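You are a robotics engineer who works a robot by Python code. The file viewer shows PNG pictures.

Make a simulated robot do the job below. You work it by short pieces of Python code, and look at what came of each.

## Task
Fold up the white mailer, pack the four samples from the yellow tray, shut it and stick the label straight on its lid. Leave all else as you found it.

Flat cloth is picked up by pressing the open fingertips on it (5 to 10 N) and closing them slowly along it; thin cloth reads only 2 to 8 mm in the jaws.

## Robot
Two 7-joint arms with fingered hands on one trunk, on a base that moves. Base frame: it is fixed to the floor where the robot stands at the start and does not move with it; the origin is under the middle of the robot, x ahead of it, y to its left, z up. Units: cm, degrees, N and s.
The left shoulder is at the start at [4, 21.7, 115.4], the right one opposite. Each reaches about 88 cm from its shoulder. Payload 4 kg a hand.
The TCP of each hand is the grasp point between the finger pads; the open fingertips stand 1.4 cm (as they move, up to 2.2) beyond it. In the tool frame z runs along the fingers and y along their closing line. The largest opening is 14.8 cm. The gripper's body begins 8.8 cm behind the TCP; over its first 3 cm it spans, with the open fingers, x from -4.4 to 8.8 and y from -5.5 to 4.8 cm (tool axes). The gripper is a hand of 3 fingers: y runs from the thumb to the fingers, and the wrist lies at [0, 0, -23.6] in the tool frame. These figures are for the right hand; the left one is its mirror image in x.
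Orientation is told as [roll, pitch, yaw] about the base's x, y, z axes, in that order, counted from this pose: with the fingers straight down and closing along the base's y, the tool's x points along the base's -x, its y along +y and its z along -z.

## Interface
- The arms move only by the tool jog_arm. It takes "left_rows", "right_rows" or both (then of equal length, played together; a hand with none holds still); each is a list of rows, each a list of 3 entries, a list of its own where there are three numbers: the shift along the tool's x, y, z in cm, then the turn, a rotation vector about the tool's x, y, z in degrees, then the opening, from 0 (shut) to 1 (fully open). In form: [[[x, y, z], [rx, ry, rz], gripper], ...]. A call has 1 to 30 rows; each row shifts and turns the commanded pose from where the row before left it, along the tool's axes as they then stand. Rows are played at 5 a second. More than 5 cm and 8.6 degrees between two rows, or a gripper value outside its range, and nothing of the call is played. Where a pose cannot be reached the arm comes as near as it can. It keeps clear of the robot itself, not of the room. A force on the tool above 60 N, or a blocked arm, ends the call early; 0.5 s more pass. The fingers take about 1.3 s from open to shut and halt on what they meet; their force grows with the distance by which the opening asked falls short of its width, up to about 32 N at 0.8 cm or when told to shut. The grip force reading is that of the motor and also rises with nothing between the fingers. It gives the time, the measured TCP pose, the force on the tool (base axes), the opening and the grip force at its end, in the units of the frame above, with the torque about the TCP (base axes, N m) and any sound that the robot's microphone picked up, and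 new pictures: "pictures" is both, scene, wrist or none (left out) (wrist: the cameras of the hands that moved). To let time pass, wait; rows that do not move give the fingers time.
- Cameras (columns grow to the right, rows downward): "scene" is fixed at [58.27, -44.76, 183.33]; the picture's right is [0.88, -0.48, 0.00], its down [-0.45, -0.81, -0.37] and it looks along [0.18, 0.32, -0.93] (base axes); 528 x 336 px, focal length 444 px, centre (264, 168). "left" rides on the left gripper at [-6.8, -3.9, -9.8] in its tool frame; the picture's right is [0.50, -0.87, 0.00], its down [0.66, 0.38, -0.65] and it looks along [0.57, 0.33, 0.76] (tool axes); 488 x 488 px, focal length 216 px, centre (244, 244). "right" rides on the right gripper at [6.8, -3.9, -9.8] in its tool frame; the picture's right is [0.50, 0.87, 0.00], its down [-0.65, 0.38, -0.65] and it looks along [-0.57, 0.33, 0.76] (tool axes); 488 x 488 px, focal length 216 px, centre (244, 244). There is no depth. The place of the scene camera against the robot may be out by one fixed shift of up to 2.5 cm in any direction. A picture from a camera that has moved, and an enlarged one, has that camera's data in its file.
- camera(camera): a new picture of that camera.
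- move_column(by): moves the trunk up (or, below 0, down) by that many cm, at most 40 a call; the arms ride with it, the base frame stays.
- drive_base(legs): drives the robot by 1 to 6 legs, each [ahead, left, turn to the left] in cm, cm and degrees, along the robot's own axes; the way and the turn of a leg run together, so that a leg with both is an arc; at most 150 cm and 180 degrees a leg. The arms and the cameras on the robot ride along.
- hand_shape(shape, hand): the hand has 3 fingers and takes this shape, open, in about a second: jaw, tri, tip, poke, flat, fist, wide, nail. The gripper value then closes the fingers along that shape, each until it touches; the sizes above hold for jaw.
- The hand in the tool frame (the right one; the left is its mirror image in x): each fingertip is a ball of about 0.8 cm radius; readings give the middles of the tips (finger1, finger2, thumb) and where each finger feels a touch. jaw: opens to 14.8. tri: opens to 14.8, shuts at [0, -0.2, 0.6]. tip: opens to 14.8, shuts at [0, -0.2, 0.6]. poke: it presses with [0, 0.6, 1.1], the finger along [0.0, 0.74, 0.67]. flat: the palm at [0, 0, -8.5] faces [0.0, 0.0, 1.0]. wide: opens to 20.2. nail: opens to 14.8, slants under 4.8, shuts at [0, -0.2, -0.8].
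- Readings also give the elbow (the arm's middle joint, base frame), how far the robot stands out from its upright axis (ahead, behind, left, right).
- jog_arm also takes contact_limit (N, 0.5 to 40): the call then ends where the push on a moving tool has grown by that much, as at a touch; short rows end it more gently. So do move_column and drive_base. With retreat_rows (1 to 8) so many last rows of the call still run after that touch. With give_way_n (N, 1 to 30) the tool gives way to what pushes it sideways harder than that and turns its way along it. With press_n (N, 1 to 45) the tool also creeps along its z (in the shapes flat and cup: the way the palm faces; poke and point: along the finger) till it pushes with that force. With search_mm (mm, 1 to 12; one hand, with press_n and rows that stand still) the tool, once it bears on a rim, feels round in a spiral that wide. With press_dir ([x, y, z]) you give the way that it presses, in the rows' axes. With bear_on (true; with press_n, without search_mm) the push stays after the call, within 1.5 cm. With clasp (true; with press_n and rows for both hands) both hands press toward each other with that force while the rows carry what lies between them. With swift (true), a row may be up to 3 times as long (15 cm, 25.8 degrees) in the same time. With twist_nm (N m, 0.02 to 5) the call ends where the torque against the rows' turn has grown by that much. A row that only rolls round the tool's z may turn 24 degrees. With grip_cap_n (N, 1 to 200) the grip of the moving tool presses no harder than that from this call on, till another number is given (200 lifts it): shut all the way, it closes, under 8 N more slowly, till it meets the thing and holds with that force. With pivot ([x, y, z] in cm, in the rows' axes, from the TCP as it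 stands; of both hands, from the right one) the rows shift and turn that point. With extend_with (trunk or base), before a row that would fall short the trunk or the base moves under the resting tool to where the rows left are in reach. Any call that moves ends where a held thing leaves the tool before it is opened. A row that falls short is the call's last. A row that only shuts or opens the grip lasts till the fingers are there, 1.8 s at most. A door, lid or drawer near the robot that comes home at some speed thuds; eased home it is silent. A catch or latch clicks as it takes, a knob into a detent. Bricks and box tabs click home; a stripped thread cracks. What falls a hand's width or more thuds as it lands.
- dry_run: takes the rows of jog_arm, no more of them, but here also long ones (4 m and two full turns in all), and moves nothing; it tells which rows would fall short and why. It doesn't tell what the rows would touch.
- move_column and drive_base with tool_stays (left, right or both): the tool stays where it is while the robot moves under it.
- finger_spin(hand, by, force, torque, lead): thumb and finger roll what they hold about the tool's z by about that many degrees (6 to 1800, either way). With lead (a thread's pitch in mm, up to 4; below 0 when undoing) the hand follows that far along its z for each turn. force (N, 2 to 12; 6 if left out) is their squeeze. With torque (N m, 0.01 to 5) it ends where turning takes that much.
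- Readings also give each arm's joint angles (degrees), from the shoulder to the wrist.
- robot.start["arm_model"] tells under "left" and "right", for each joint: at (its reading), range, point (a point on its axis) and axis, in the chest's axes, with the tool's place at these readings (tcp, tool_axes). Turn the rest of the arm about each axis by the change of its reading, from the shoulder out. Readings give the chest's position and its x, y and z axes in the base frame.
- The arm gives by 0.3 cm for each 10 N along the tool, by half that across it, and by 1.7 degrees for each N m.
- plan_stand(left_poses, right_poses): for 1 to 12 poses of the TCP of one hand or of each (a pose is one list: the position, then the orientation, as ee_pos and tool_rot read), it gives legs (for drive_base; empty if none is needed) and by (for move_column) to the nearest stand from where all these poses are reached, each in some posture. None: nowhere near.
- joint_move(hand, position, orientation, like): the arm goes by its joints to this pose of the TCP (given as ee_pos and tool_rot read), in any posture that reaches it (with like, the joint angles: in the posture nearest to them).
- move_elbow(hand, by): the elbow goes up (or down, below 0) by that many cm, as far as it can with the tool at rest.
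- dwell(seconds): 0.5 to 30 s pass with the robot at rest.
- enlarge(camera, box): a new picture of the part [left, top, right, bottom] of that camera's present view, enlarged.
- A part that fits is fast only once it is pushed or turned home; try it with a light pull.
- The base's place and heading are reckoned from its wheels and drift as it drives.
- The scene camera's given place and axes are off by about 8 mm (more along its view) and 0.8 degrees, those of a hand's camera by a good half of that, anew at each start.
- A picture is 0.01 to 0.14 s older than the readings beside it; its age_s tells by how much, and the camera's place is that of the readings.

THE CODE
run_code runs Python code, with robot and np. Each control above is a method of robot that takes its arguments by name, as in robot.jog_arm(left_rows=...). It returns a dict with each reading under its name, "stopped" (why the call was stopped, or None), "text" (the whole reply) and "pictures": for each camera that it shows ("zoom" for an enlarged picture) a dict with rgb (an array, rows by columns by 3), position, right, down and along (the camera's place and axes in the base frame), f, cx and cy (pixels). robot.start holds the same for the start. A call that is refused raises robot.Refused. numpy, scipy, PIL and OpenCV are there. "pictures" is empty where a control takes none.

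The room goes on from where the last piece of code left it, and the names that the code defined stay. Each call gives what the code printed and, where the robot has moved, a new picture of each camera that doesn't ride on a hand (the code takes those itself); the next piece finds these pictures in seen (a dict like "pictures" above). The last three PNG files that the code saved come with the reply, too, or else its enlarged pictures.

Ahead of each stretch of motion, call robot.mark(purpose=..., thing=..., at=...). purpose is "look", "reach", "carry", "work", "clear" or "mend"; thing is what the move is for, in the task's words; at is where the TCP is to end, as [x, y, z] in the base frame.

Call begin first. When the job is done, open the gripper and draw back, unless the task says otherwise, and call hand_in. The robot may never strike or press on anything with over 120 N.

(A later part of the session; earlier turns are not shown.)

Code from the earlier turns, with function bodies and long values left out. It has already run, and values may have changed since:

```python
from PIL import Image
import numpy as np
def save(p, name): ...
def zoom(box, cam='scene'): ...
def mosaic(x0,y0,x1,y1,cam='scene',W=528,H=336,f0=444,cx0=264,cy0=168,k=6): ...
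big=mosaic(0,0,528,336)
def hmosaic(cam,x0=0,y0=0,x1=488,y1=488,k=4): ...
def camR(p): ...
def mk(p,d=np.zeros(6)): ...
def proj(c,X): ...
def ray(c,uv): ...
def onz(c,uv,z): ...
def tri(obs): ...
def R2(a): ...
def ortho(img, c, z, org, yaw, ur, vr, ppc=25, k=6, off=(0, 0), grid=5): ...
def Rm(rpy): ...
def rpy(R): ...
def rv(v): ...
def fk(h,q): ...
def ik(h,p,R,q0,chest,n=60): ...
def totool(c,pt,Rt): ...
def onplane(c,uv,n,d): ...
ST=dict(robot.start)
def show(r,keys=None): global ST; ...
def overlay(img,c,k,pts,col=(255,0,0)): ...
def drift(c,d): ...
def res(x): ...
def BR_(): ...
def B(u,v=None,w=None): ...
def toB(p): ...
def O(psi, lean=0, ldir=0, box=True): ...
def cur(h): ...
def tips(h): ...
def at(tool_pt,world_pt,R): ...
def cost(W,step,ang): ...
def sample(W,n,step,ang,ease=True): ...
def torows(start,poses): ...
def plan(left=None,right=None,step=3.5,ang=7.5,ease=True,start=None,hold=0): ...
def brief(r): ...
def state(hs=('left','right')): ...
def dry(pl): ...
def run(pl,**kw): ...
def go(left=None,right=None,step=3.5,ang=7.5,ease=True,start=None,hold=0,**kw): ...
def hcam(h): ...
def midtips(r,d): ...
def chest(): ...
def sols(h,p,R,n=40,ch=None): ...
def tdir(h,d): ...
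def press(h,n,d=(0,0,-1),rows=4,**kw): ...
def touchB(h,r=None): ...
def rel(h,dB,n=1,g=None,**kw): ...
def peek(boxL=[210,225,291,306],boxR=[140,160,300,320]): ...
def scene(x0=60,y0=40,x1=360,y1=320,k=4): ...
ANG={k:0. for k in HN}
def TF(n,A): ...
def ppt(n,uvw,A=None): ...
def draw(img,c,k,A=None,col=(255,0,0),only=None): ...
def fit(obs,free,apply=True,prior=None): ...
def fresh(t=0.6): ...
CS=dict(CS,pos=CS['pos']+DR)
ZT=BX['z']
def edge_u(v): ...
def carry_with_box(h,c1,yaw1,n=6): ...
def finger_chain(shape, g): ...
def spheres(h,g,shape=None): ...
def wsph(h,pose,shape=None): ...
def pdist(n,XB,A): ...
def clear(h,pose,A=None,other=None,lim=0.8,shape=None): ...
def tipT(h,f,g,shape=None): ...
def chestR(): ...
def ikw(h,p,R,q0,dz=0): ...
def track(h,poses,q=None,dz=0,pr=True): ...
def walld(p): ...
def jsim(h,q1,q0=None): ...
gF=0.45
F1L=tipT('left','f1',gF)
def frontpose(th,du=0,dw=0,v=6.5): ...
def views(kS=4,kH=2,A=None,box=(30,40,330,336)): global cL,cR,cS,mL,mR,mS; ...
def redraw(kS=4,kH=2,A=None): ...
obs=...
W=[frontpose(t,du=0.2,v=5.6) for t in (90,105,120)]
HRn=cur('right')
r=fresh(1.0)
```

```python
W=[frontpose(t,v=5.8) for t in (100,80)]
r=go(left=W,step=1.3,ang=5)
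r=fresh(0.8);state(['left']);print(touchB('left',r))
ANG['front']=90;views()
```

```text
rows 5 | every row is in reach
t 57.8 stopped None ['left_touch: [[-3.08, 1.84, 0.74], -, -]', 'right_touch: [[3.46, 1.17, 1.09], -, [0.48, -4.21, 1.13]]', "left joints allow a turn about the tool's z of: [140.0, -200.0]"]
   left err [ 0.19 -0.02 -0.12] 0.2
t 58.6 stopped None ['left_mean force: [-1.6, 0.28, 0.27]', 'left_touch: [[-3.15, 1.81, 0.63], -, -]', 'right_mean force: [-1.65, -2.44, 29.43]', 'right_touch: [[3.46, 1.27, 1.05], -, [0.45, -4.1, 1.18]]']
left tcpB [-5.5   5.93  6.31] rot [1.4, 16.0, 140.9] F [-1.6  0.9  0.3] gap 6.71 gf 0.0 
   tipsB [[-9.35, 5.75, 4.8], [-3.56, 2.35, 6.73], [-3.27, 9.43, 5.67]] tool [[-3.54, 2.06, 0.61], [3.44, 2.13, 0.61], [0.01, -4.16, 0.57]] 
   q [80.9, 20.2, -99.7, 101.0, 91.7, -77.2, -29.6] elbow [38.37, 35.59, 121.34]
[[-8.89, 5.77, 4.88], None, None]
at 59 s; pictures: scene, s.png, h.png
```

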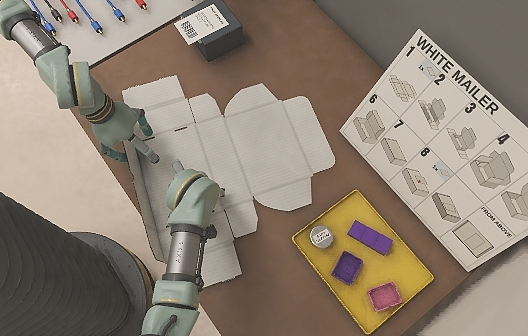

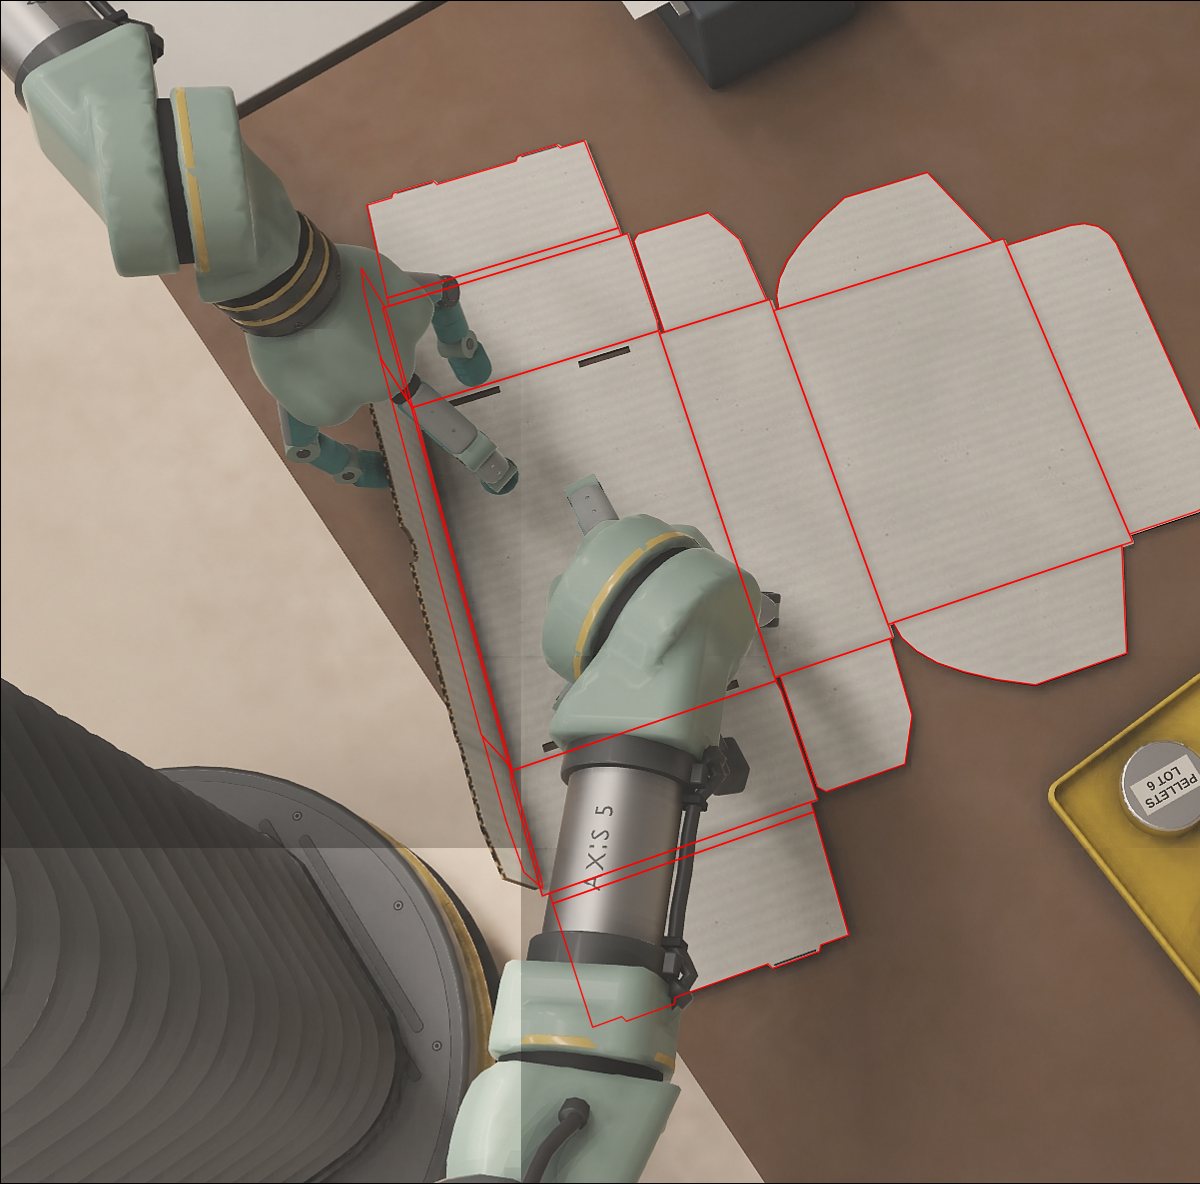

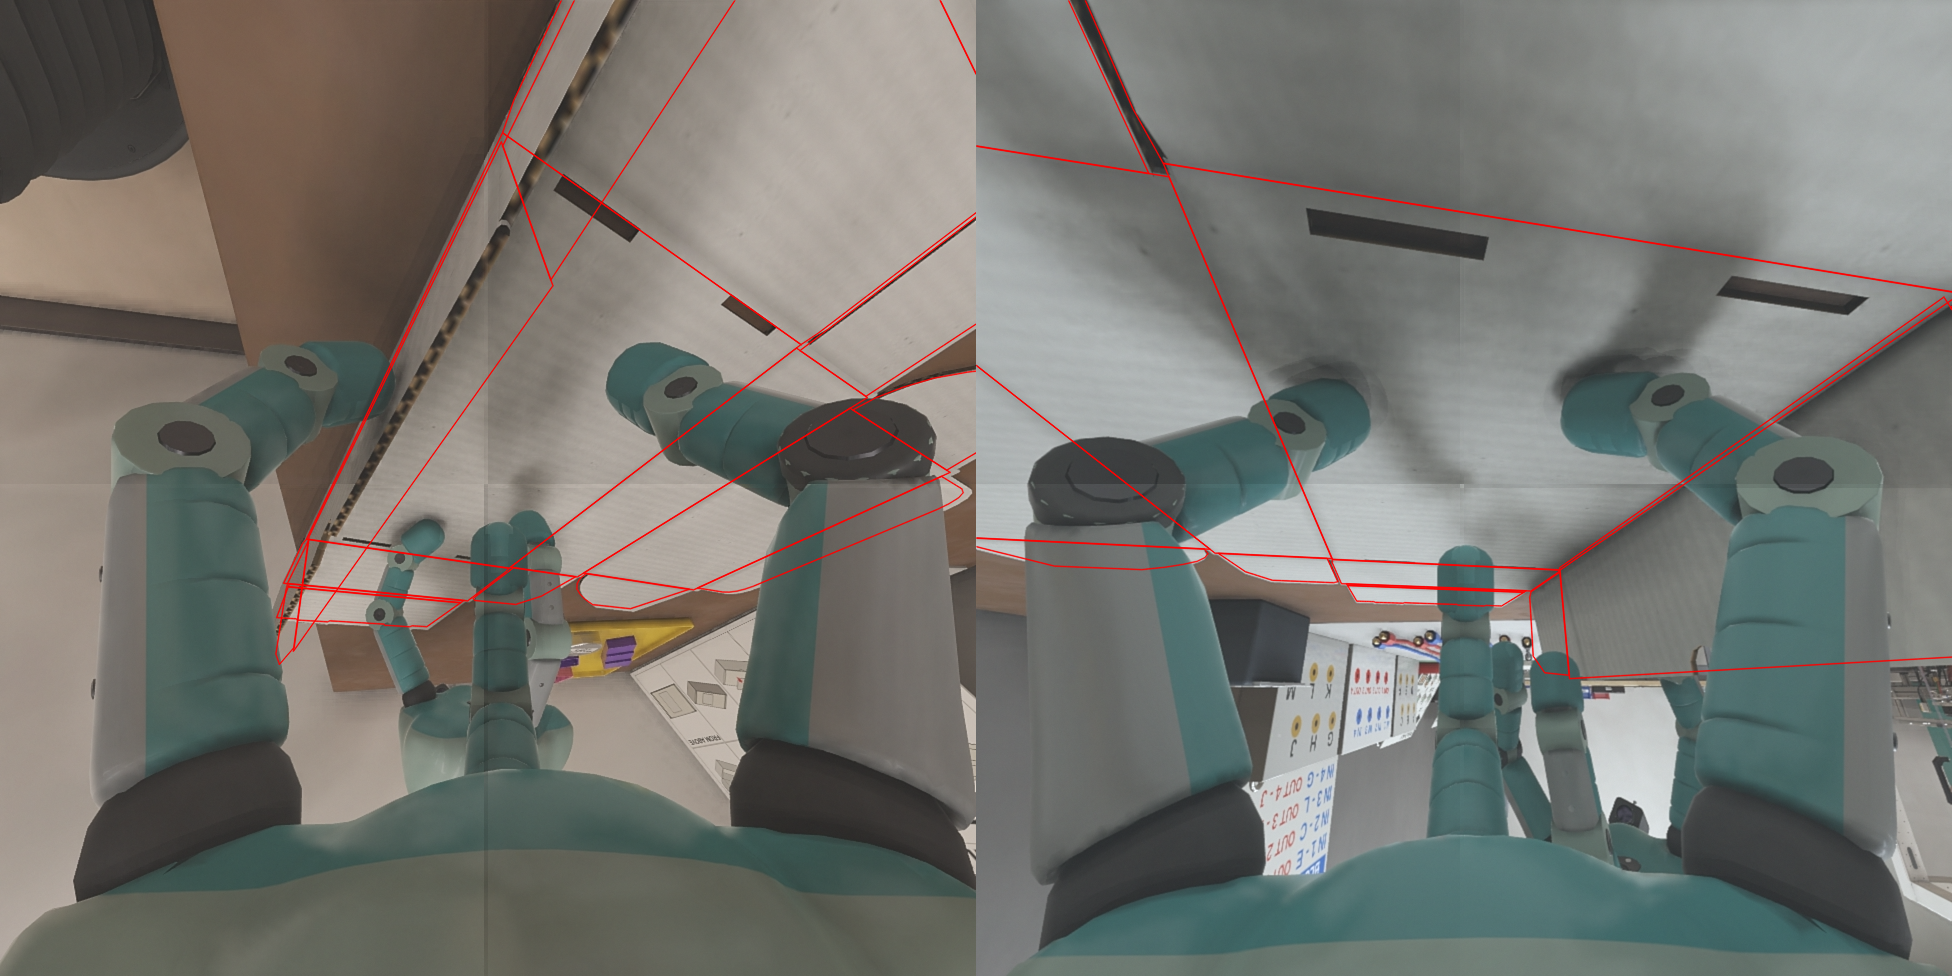

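```python
for i in range(3):
    r=robot.dwell(seconds=2.0);brief(r)
```

```text
t 60.6 stopped None ['left_mean force: [-1.81, 0.53, 0.26]', 'left_touch: [[-3.05, 1.76, 0.77], -, -]', 'right_mean force: [0.07, -2.73, 29.39]', 'right_touch: [[3.57, 1.5, 1.09], -, [0.51, -4.07, 1.07]]']
t 62.6 stopped None ['left_mean force: [-1.74, 0.42, 0.2]', 'left_touch: [[-3.06, 1.84, 0.67], -, -]', 'right_mean force: [2.21, -2.52, 29.89]', 'right_touch: [[3.71, 1.62, 1.09], -, [0.51, -4.36, 1.08]]']
t 64.6 stopped None ['left_mean force: [-1.5, 0.11, 0.51]', 'left_touch: [[-3.03, 1.81, 0.76], -, -]', 'right_mean force: [4.16, -2.23, 29.75]', 'right_touch: [[3.66, 1.58, 1.09], -, [0.5, -4.34, 1.1]]']
at 65 s; pictures: scene
```

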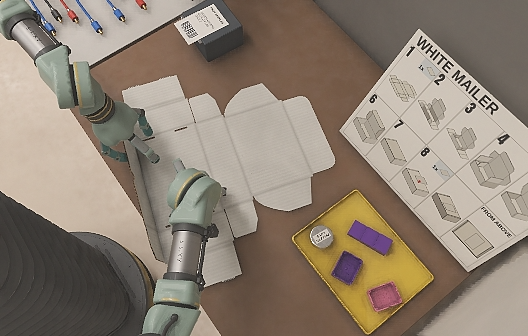

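```python
W=[frontpose(t,v=5.8) for t in (62,44)]
r=go(left=W,step=1.5,ang=5)
state(['left']);print(touchB('left',r))
pRh=at(midtips(4.1,330),B(6.6,-6.8,0.85),O(60,25,270));RRh=O(60,25,270)
p,R,g=cur('right')
robot.mark(purpose='reach',thing='hold the base of the white mailer down',at=pRh.tolist())
r=go(right=[(p+[0,0,1.6],R,g),(pRh+[0,0,1.4],RRh,g),(pRh+[0,0,0.8],RRh,g)],step=1.8)
r=press('right',28,rows=3,bear_on=True)
state();ANG['front']=50;views()
```

```text
rows 5 | every row is in reach
t 67.0 stopped None ['right_touch: [[3.69, 1.75, 1.07], -, [0.52, -4.34, 1.07]]', "left joints allow a turn about the tool's z of: [190.0, -200.0]"]
   left err [-0.11 -0.03 -0.07] 0.3
left tcpB [-8.89  6.01  5.08] rot [-3.7, 25.6, 140.2] F [ 0.2  0.6 -0.1] gap 6.61 gf 0.1 
   tipsB [[-12.39, 5.74, 2.89], [-7.0, 2.48, 5.9], [-6.64, 9.55, 4.82]] tool [[-3.54, 2.06, 0.61], [3.44, 2.13, 0.61], [0.01, -4.16, 0.57]] 
   q [75.7, 25.3, -101.3, 116.6, 69.9, -79.2, -13.2] elbow [36.74, 38.37, 118.24]
None
rows 6 | every row is in reach
t 68.8 stopped None ['right_touch: [[3.46, 0.97, 1.06], -, [0.55, -4.14, 1.06]]', "right joints allow a turn about the tool's z of: [130.0, -240.0]"]
   right err [-0.55 -0.04 -1.1 ] 0.8
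t 70.1 stopped None ['left_mean force: [-0.03, 0.07, -0.13]', 'right_mean force: [-3.32, -5.38, 21.59]', 'right_touch: [[3.43, 1.34, 0.98], -, [0.47, -3.84, 0.88]]', "right joints allow a turn about the tool's z of: [130.0, -240.0]"]
left tcpB [-8.92  5.97  5.08] rot [-3.7, 25.7, 140.1] F [-0.3 -0.7 -0.1] gap 6.61 gf 0.2 
   tipsB [[-12.42, 5.69, 2.88], [-7.04, 2.43, 5.9], [-6.67, 9.5, 4.82]] tool [[-3.54, 2.06, 0.61], [3.44, 2.13, 0.61], [0.01, -4.16, 0.57]] 
   q [75.7, 25.3, -101.3, 116.3, 69.9, -79.0, -13.5] elbow [36.35, 38.38, 118.42]
right tcpB [ 6.33 -5.34  1.87] rot [13.0, -21.5, 48.1] F [-2.9 -6.5 26.6] gap 6.39 gf 0.1 
   tipsB [[3.12, -7.07, 0.96], [6.35, -1.41, 3.37], [9.52, -7.02, 1.03]] tool [[3.3, 1.8, 0.09], [-3.64, 2.09, 0.3], [0.03, -3.7, 0.07]] 
   q [62.0, 35.5, -74.3, 80.0, -119.2, 75.0, 64.3] elbow [41.32, -36.67, 113.17]
at 70 s; pictures: scene, s.png, h.png
```

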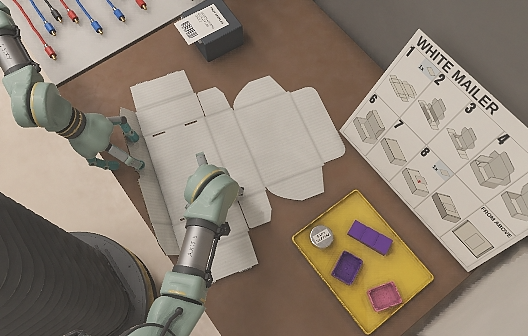

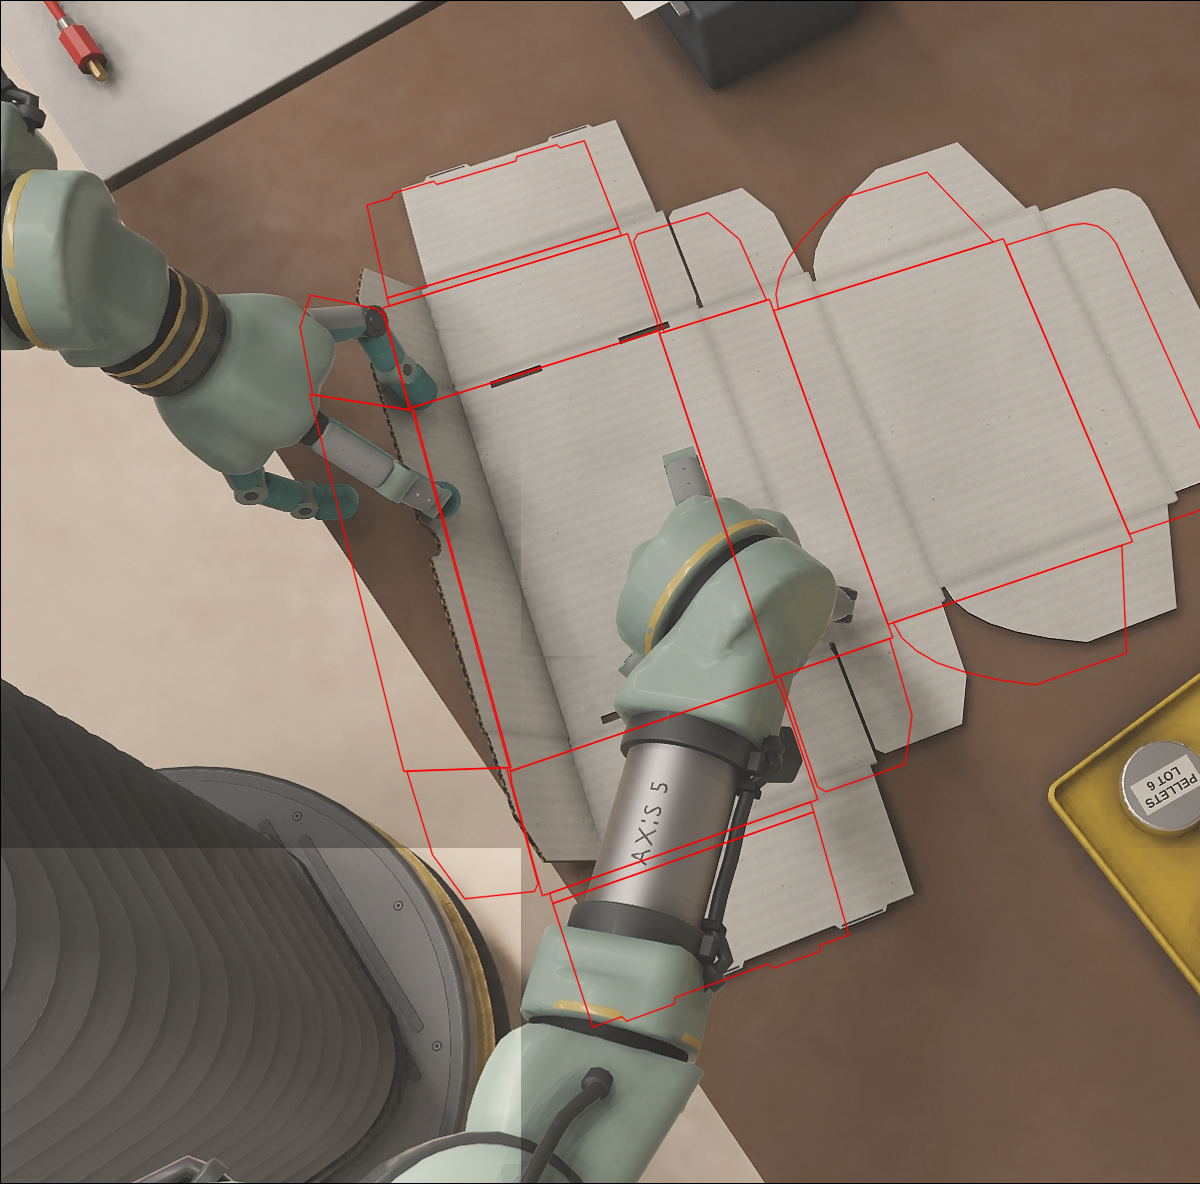

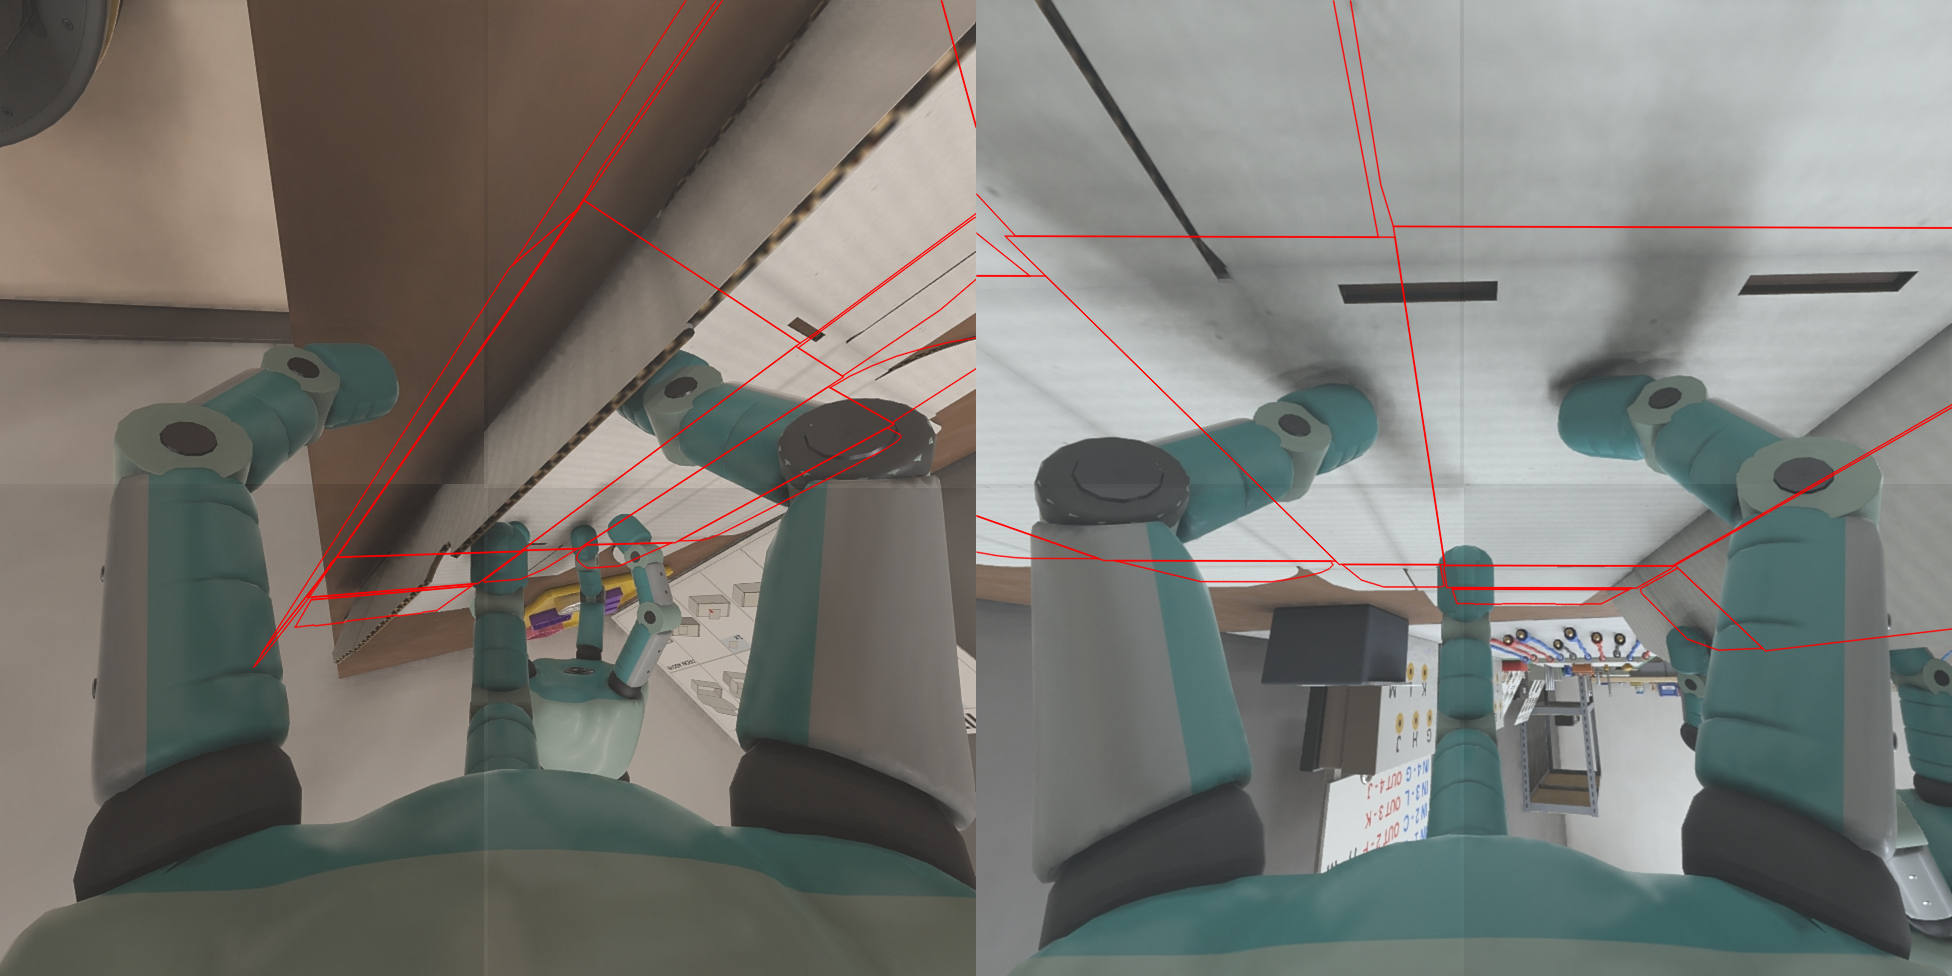

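```python
obs=[('inL',(-7.03,26.33),cS,(402,189),4),('inL',(7.03,26.33),cS,(615,121),4),('base',(7.78,11.53),cS,(700,306),4),('base',(7.8,-11.55),cS,(833,644),4),('wingL',(26.72,16.8),cS,(957,142),4),('wingR',(26.73,-16.8),cS,(1176,608),4),('inR',(7.03,-26.33),cS,(914,894),4),('beR',(12.88,-18.62),cS,(962,724),4)]
fit(obs,['x','y','yaw'])
fit([('front',(-14.64,-1.08),cS,(433,560),4),('feR',(-12.88,-18.62),cS,(545,861),4),('feL',(-12.88,18.62),cS,(364,268),4)],['front'])
redraw();state(['right'])
c2,m2=scene(300,90,388,180,k=6)
Image.fromarray(np.hstack([big[90*6:180*6,300*6:388*6],m2])).save('z.png')
print('sheet corner',toB(onz(CS,(339.5,130),ZT)))
```

```text
{'x': np.float64(60.99), 'y': np.float64(-1.25), 'yaw': np.float64(-7.41)} res cm [0.07 0.07 0.07 0.07 0.03 0.04 0.02 0.02]
{'front': np.float64(60.89)} res cm [0.12 0.12 0.11]
right tcpB [ 3.01 -6.08  1.87] rot [13.0, -21.5, 48.1] F [-3.1 -6.4 26.6] gap 6.39 gf 0.1 
   tipsB [[-0.26, -7.7, 0.96], [3.15, -2.15, 3.37], [6.14, -7.86, 1.03]] tool [[3.3, 1.8, 0.09], [-3.64, 2.09, 0.3], [0.03, -3.7, 0.07]] 
   q [62.0, 35.5, -74.3, 80.0, -119.2, 75.0, 64.3] elbow [41.32, -36.67, 113.17]
sheet corner [36.69945371 -3.77043858  0.        ]
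at 70 s; pictures: s.png, h.png, z.png
```

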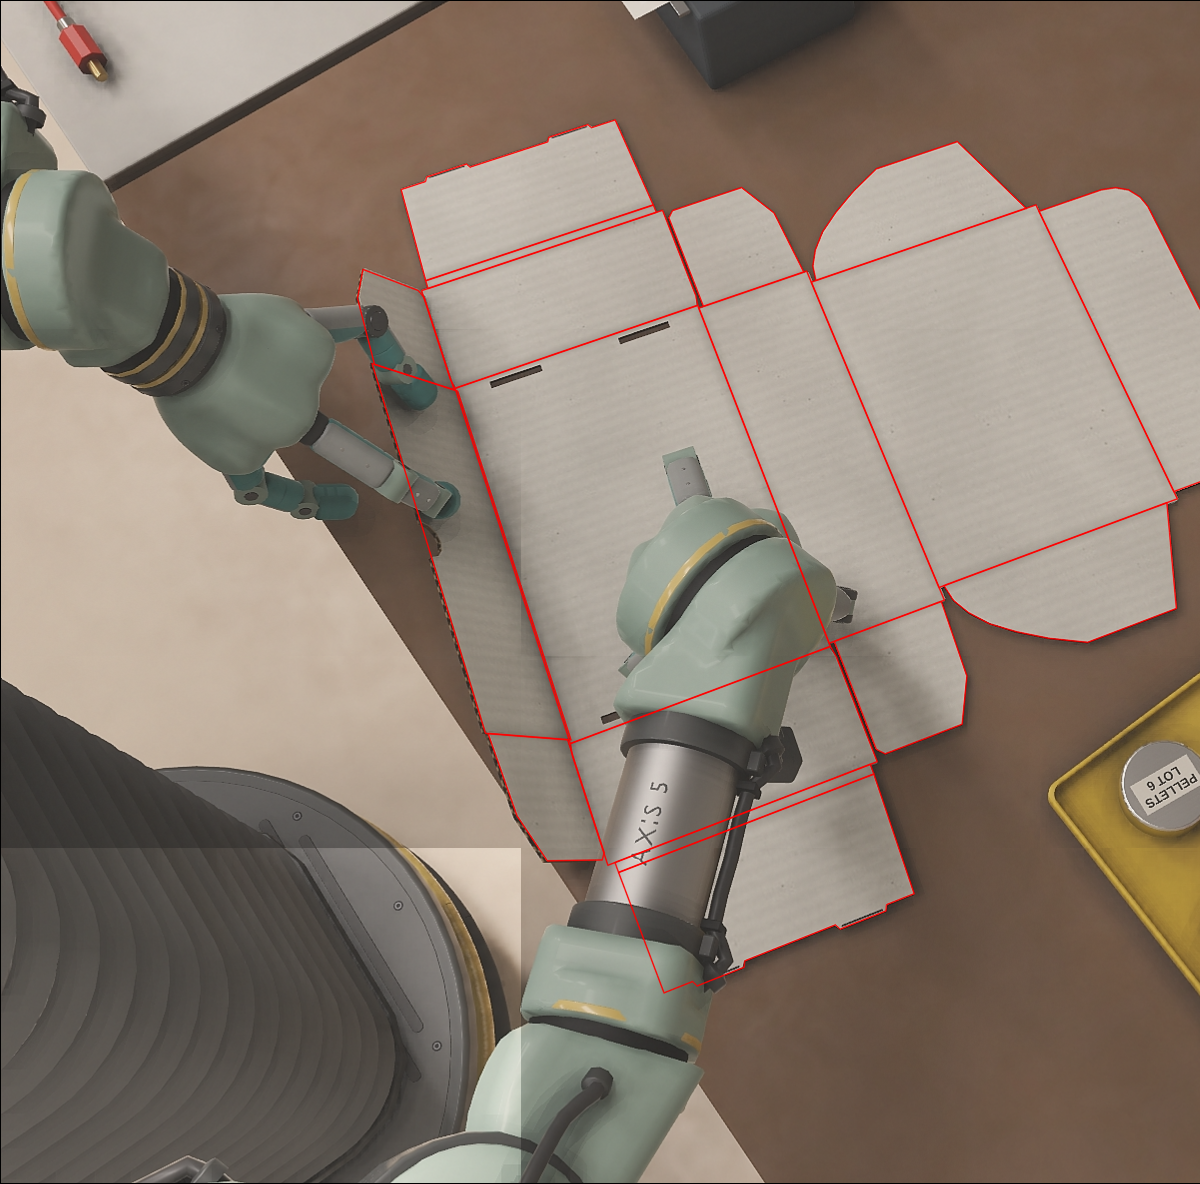

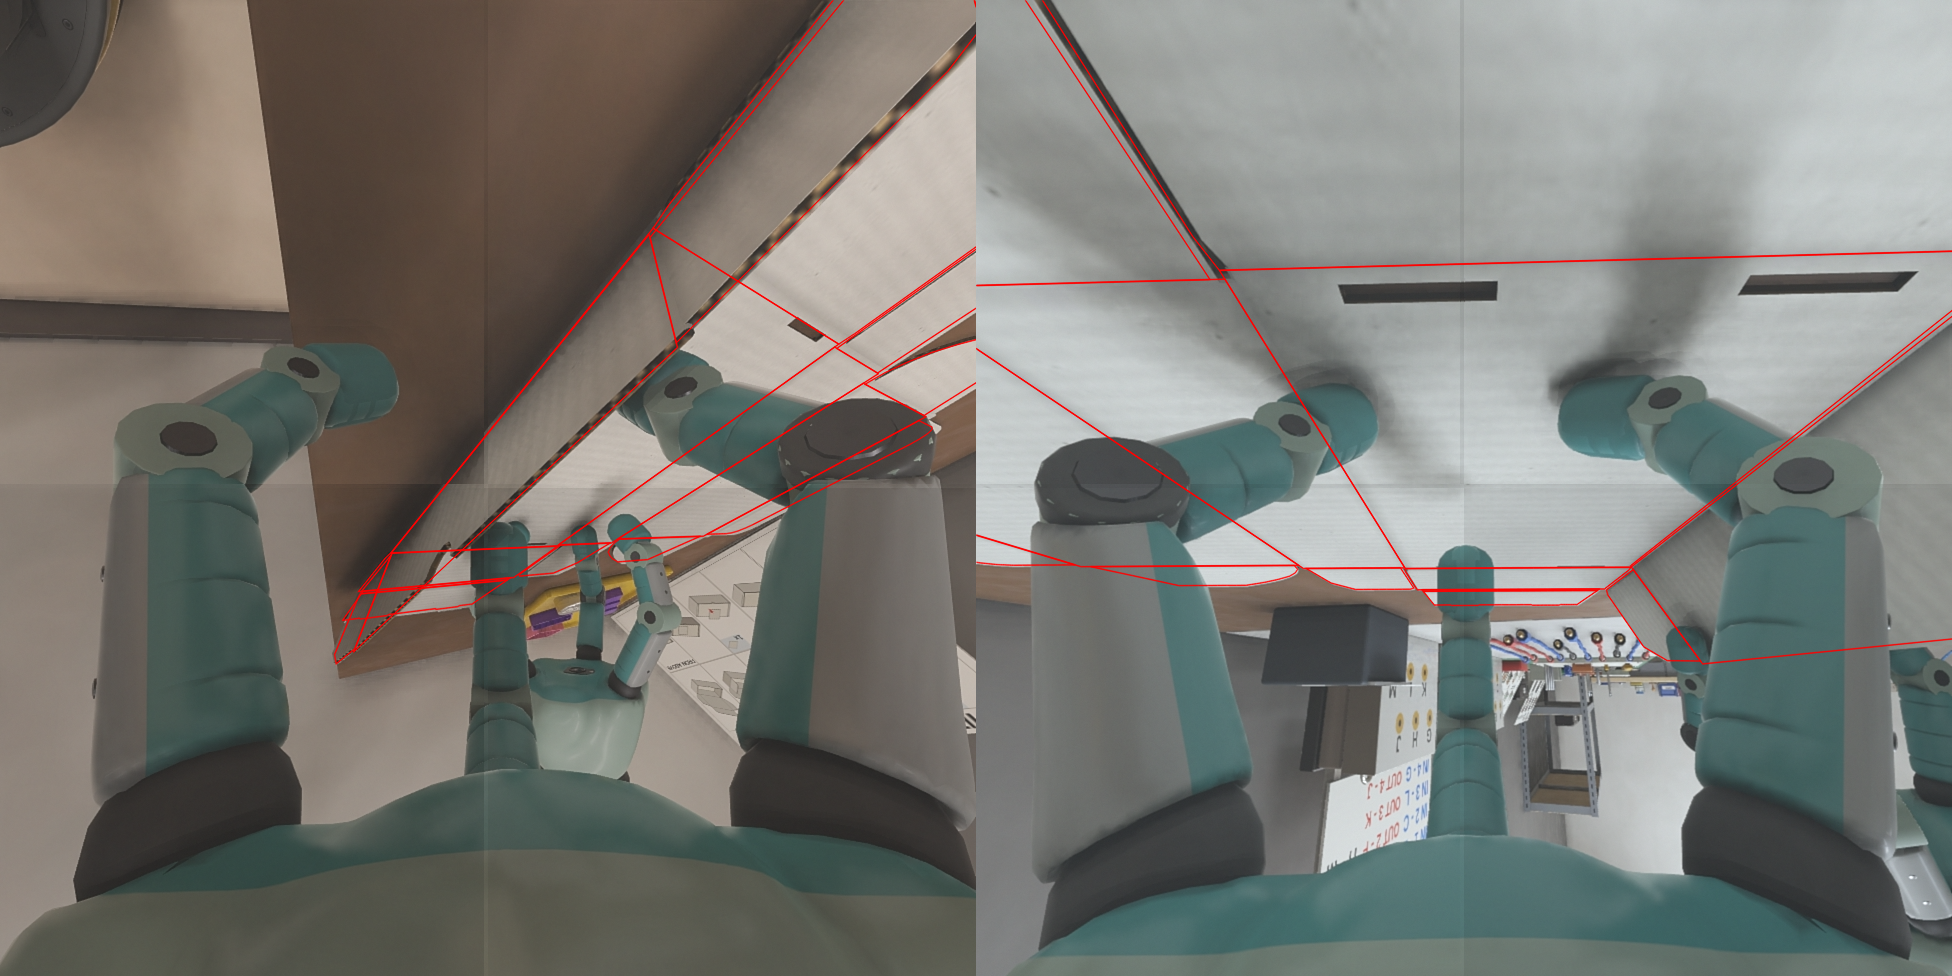

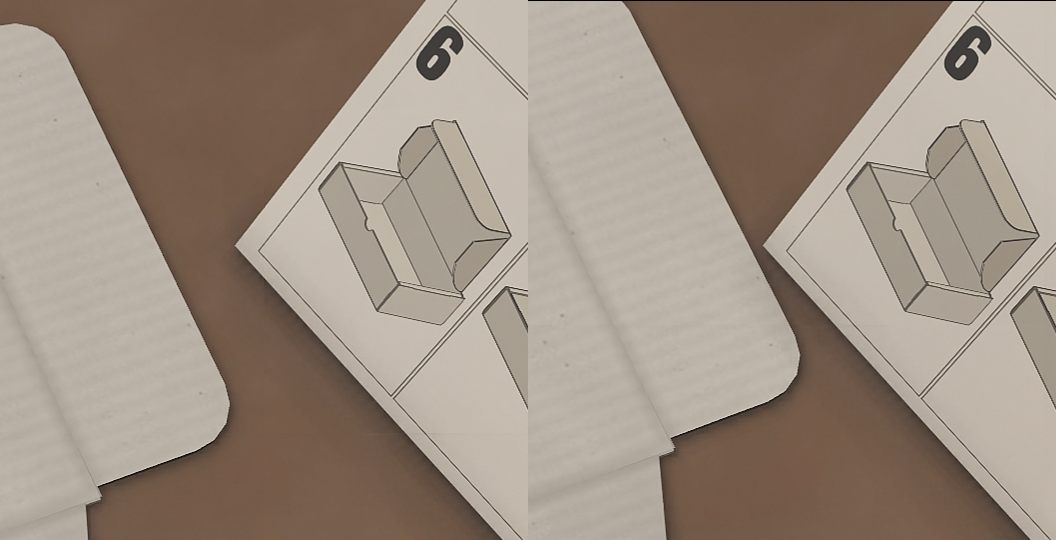

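```python
def loaded(h):
    p,R,g=cur(h);F=R.T@np.array(ST[h+'_ft_force']);return {h:(p-R@(F*[0.018,0.018,0.036]),R,g)}
RRh=O(60,25,270);pRh=at(midtips(4.1,330),B(6.4,-6.3,0.85),RRh)
p,R,g=cur('right')
robot.mark(purpose='mend',thing='hold the base of the white mailer down',at=pRh.tolist())
r=go(right=[(p+[0,0,1.8],R,g),(pRh+[0,0,1.5],RRh,g),(pRh+[0,0,0.7],RRh,g)],step=1.5,start=loaded('right'))
state(['right'])
r=press('right',30,rows=4,bear_on=True);state(['right'])
def frontpose(th,du=0,dw=0,v=5.5):
    e=1.05;a=np.radians(th);r=5.4
    R=O(150,np.interp(th,[40,110,150],[26,10,14]),np.interp(th,[40,90,150],[160,140,130]))
    return (at(F1L,B(-7.65-r*np.cos(a)-e*np.sin(a)+du,v,-0.1+r*np.sin(a)-e*np.cos(a)+dw),R),R,gF)
HRn=cur('right')
for t in (60,90,120,135,150,160): print(t,clear('left',frontpose(t),{'front':t},HRn),'| R',clear('right',HRn,{'front':t}))
cS,mS=scene(30,40,360,336);Image.fromarray(draw(mS,cS,4)).save('s.png')
```

```text
rows 7 | every row is in reach
t 72.9 stopped None ["right joints allow a turn about the tool's z of: [140.0, -230.0]"]
   right err [-0.34 -0.18 -0.37] 0.7
right tcpB [ 6.06 -4.88  2.59] rot [13.9, -21.4, 49.8] F [ 0.1 -0.9 -0.4] gap 6.66 gf 0.0 
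   tipsB [[2.45, -6.57, 1.43], [6.08, -0.96, 4.12], [9.67, -6.62, 1.4]] tool [[3.57, 2.09, 0.36], [-3.64, 2.09, 0.3], [-0.02, -4.17, 0.3]] 
   q [65.0, 31.1, -74.4, 69.6, -114.9, 77.3, 54.9] elbow [42.99, -34.16, 114.21]
t 74.4 stopped None ['left_mean force: [0.34, -0.03, 0.1]', 'right_mean force: [0.53, -1.86, 14.21]', 'right_touch: [[3.57, 1.88, 1.05], -, [0.51, -4.13, 1.08]]', "right joints allow a turn about the tool's z of: [140.0, -220.0]"]
right tcpB [ 6.24 -4.93  1.86] rot [12.9, -21.7, 50.3] F [-0.3 -3.5 25.5] gap 6.47 gf 0.0 
   tipsB [[2.45, -6.61, 0.85], [6.23, -1.01, 3.37], [9.59, -6.62, 0.91]] tool [[3.57, 2.32, 0.19], [-3.64, 2.09, 0.3], [0.01, -3.87, 0.16]] 
   q [64.5, 30.4, -74.5, 67.9, -115.2, 76.1, 54.1] elbow [43.07, -33.68, 114.15]
60 f12~front 0.1o | R f12~base -0.5i, th2~back -0.4i, f12~table -0.3
90 f12~front 0.0o | R f12~base -0.5i, th2~back -0.4i, f12~table -0.3
120 f12~front 0.0o | R f12~base -0.5i, th2~back -0.4i, f12~table -0.3
135 f12~front 0.1o | R f12~base -0.5i, th2~back -0.4i, f12~table -0.3
150 f12~front 0.1o | R f12~base -0.5i, th2~back -0.4i, f12~table -0.3
160 f12~front 0.1o, f21~other f20 2.3 | R f12~base -0.5i, th2~back -0.4i, f12~table -0.3
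at 74 s; pictures: scene, s.png
```

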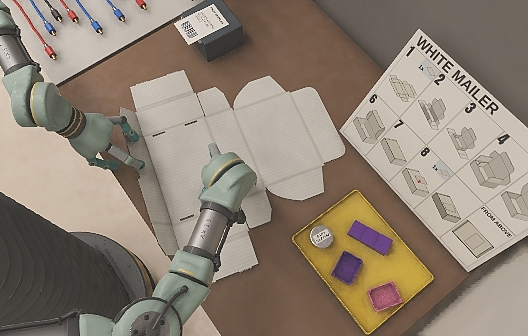

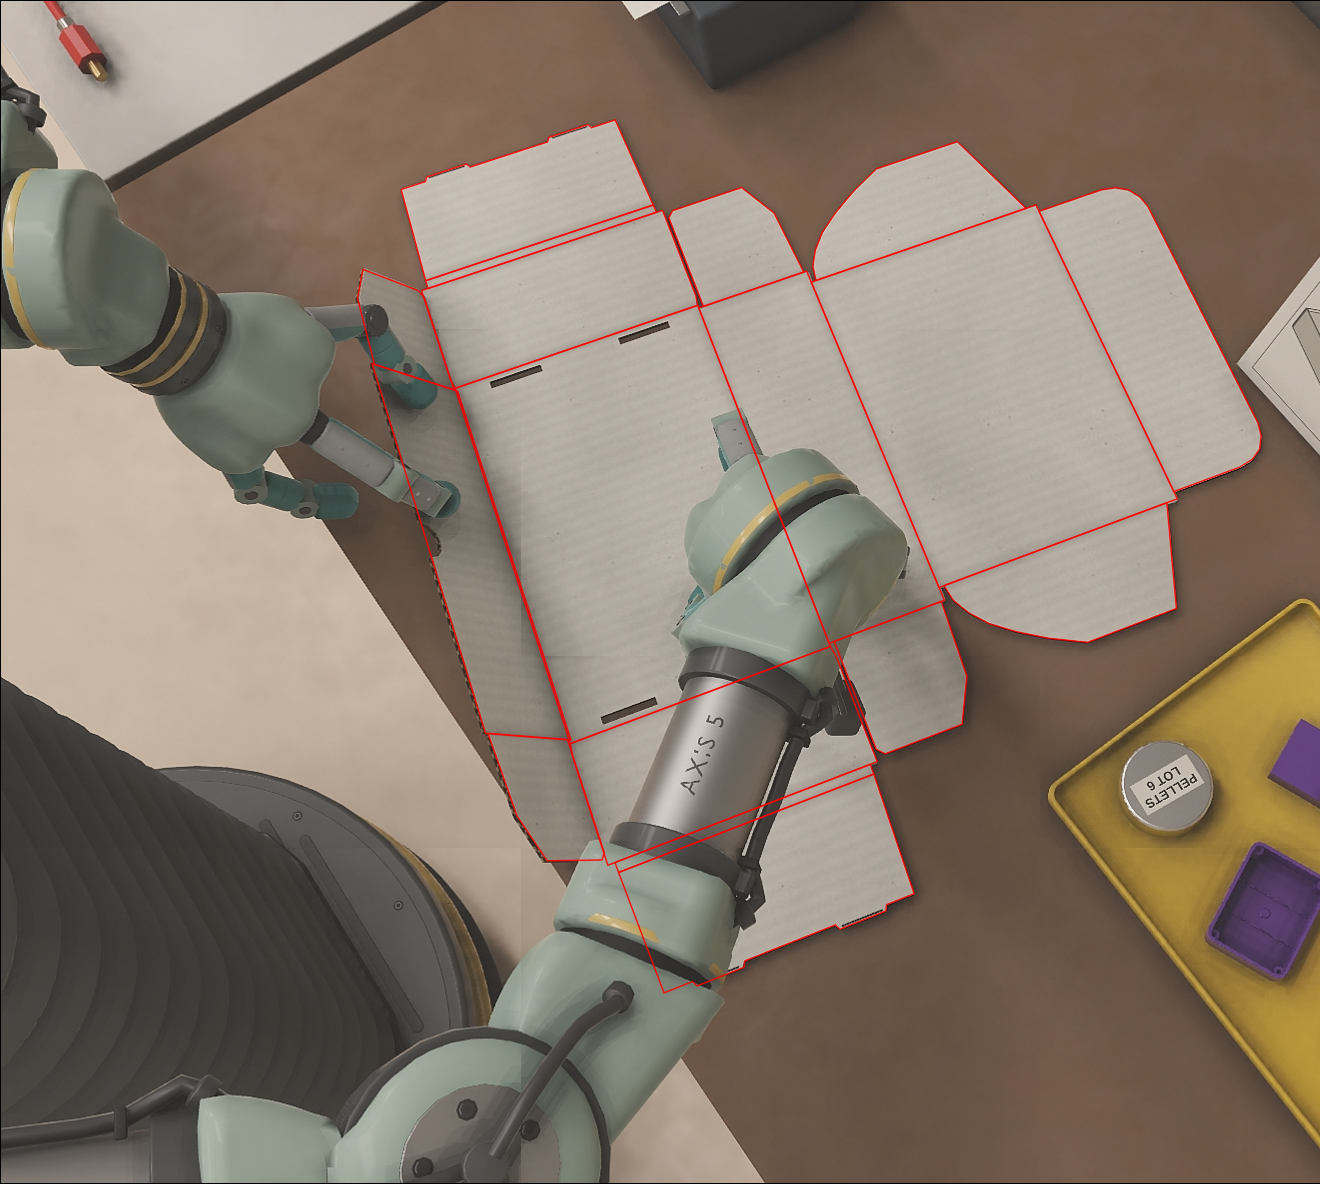

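```python
W=[frontpose(t) for t in (58,75,90,105,120,135,148)]
robot.mark(purpose='work',thing='fold up the front wall of the white mailer',at=W[-1][0].tolist())
r=go(left=W,step=1.3,ang=5)
r=fresh(0.6);state(['left']);print(touchB('left',r))
ANG['front']=148;cS,mS=scene(30,40,360,336);Image.fromarray(draw(mS,cS,4)).save('s148.png')
r=go(left=[frontpose(t) for t in (125,100,76)],step=1.8,ang=5)
state(['left']);print(touchB('left',r))
ANG['front']=88;views(box=(30,40,360,336))
```

```text
rows 12 | every row is in reach
t 77.5 stopped None ['left_touch: [[-4.17, 1.86, 1.5], -, -]', 'right_touch: [[3.64, 1.55, 1.14], -, [0.52, -4.23, 1.07]]', "left joints allow a turn about the tool's z of: [120.0, -250.0]"]
   left err [-0.29 -0.07  0.47] 0.8
t 78.1 stopped None ['left_mean force: [-8.47, 2.63, 6.11]', 'left_touch: [[-4.21, 1.78, 1.57], -, -]', 'right_mean force: [-3.11, -2.33, 30.5]', 'right_touch: [[3.67, 1.6, 1.14], -, [0.45, -4.4, 1.12]]']
left tcpB [0.03 5.6  5.32] rot [4.9, 12.2, 142.8] F [-10.5   1.2   6.4] gap 6.79 gf 0.0 
   tipsB [[-4.26, 5.41, 4.11], [1.94, 2.0, 5.64], [2.24, 9.06, 4.42]] tool [[-3.8, 2.25, 0.62], [3.44, 2.13, 0.61], [0.01, -4.16, 0.57]] 
   q [78.9, 9.7, -95.5, 69.8, 105.7, -78.5, -52.0] elbow [40.38, 28.95, 120.2]
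[[-4.23, 5.84, 3.05], None, None]
rows 6 | every row is in reach
t 80.6 stopped None ['right_touch: [[3.65, 1.58, 1.14], -, [0.47, -4.16, 1.16]]', "left joints allow a turn about the tool's z of: [140.0, -200.0]"]
   left err [ 0.31 -0.13 -0.48] 0.9
left tcpB [-5.82  5.57  6.01] rot [1.2, 18.6, 142.9] F [-0.2 -0.   0. ] gap 6.61 gf 0.1 
   tipsB [[-9.58, 5.41, 4.3], [-3.89, 2.0, 6.58], [-3.57, 9.06, 5.4]] tool [[-3.57, 1.99, 0.65], [3.44, 2.13, 0.61], [0.01, -4.16, 0.57]] 
   q [81.2, 19.1, -100.7, 97.0, 89.2, -73.1, -30.9] elbow [38.86, 35.01, 121.0]
None
at 81 s; pictures: scene, s148.png, s.png, h.png
```

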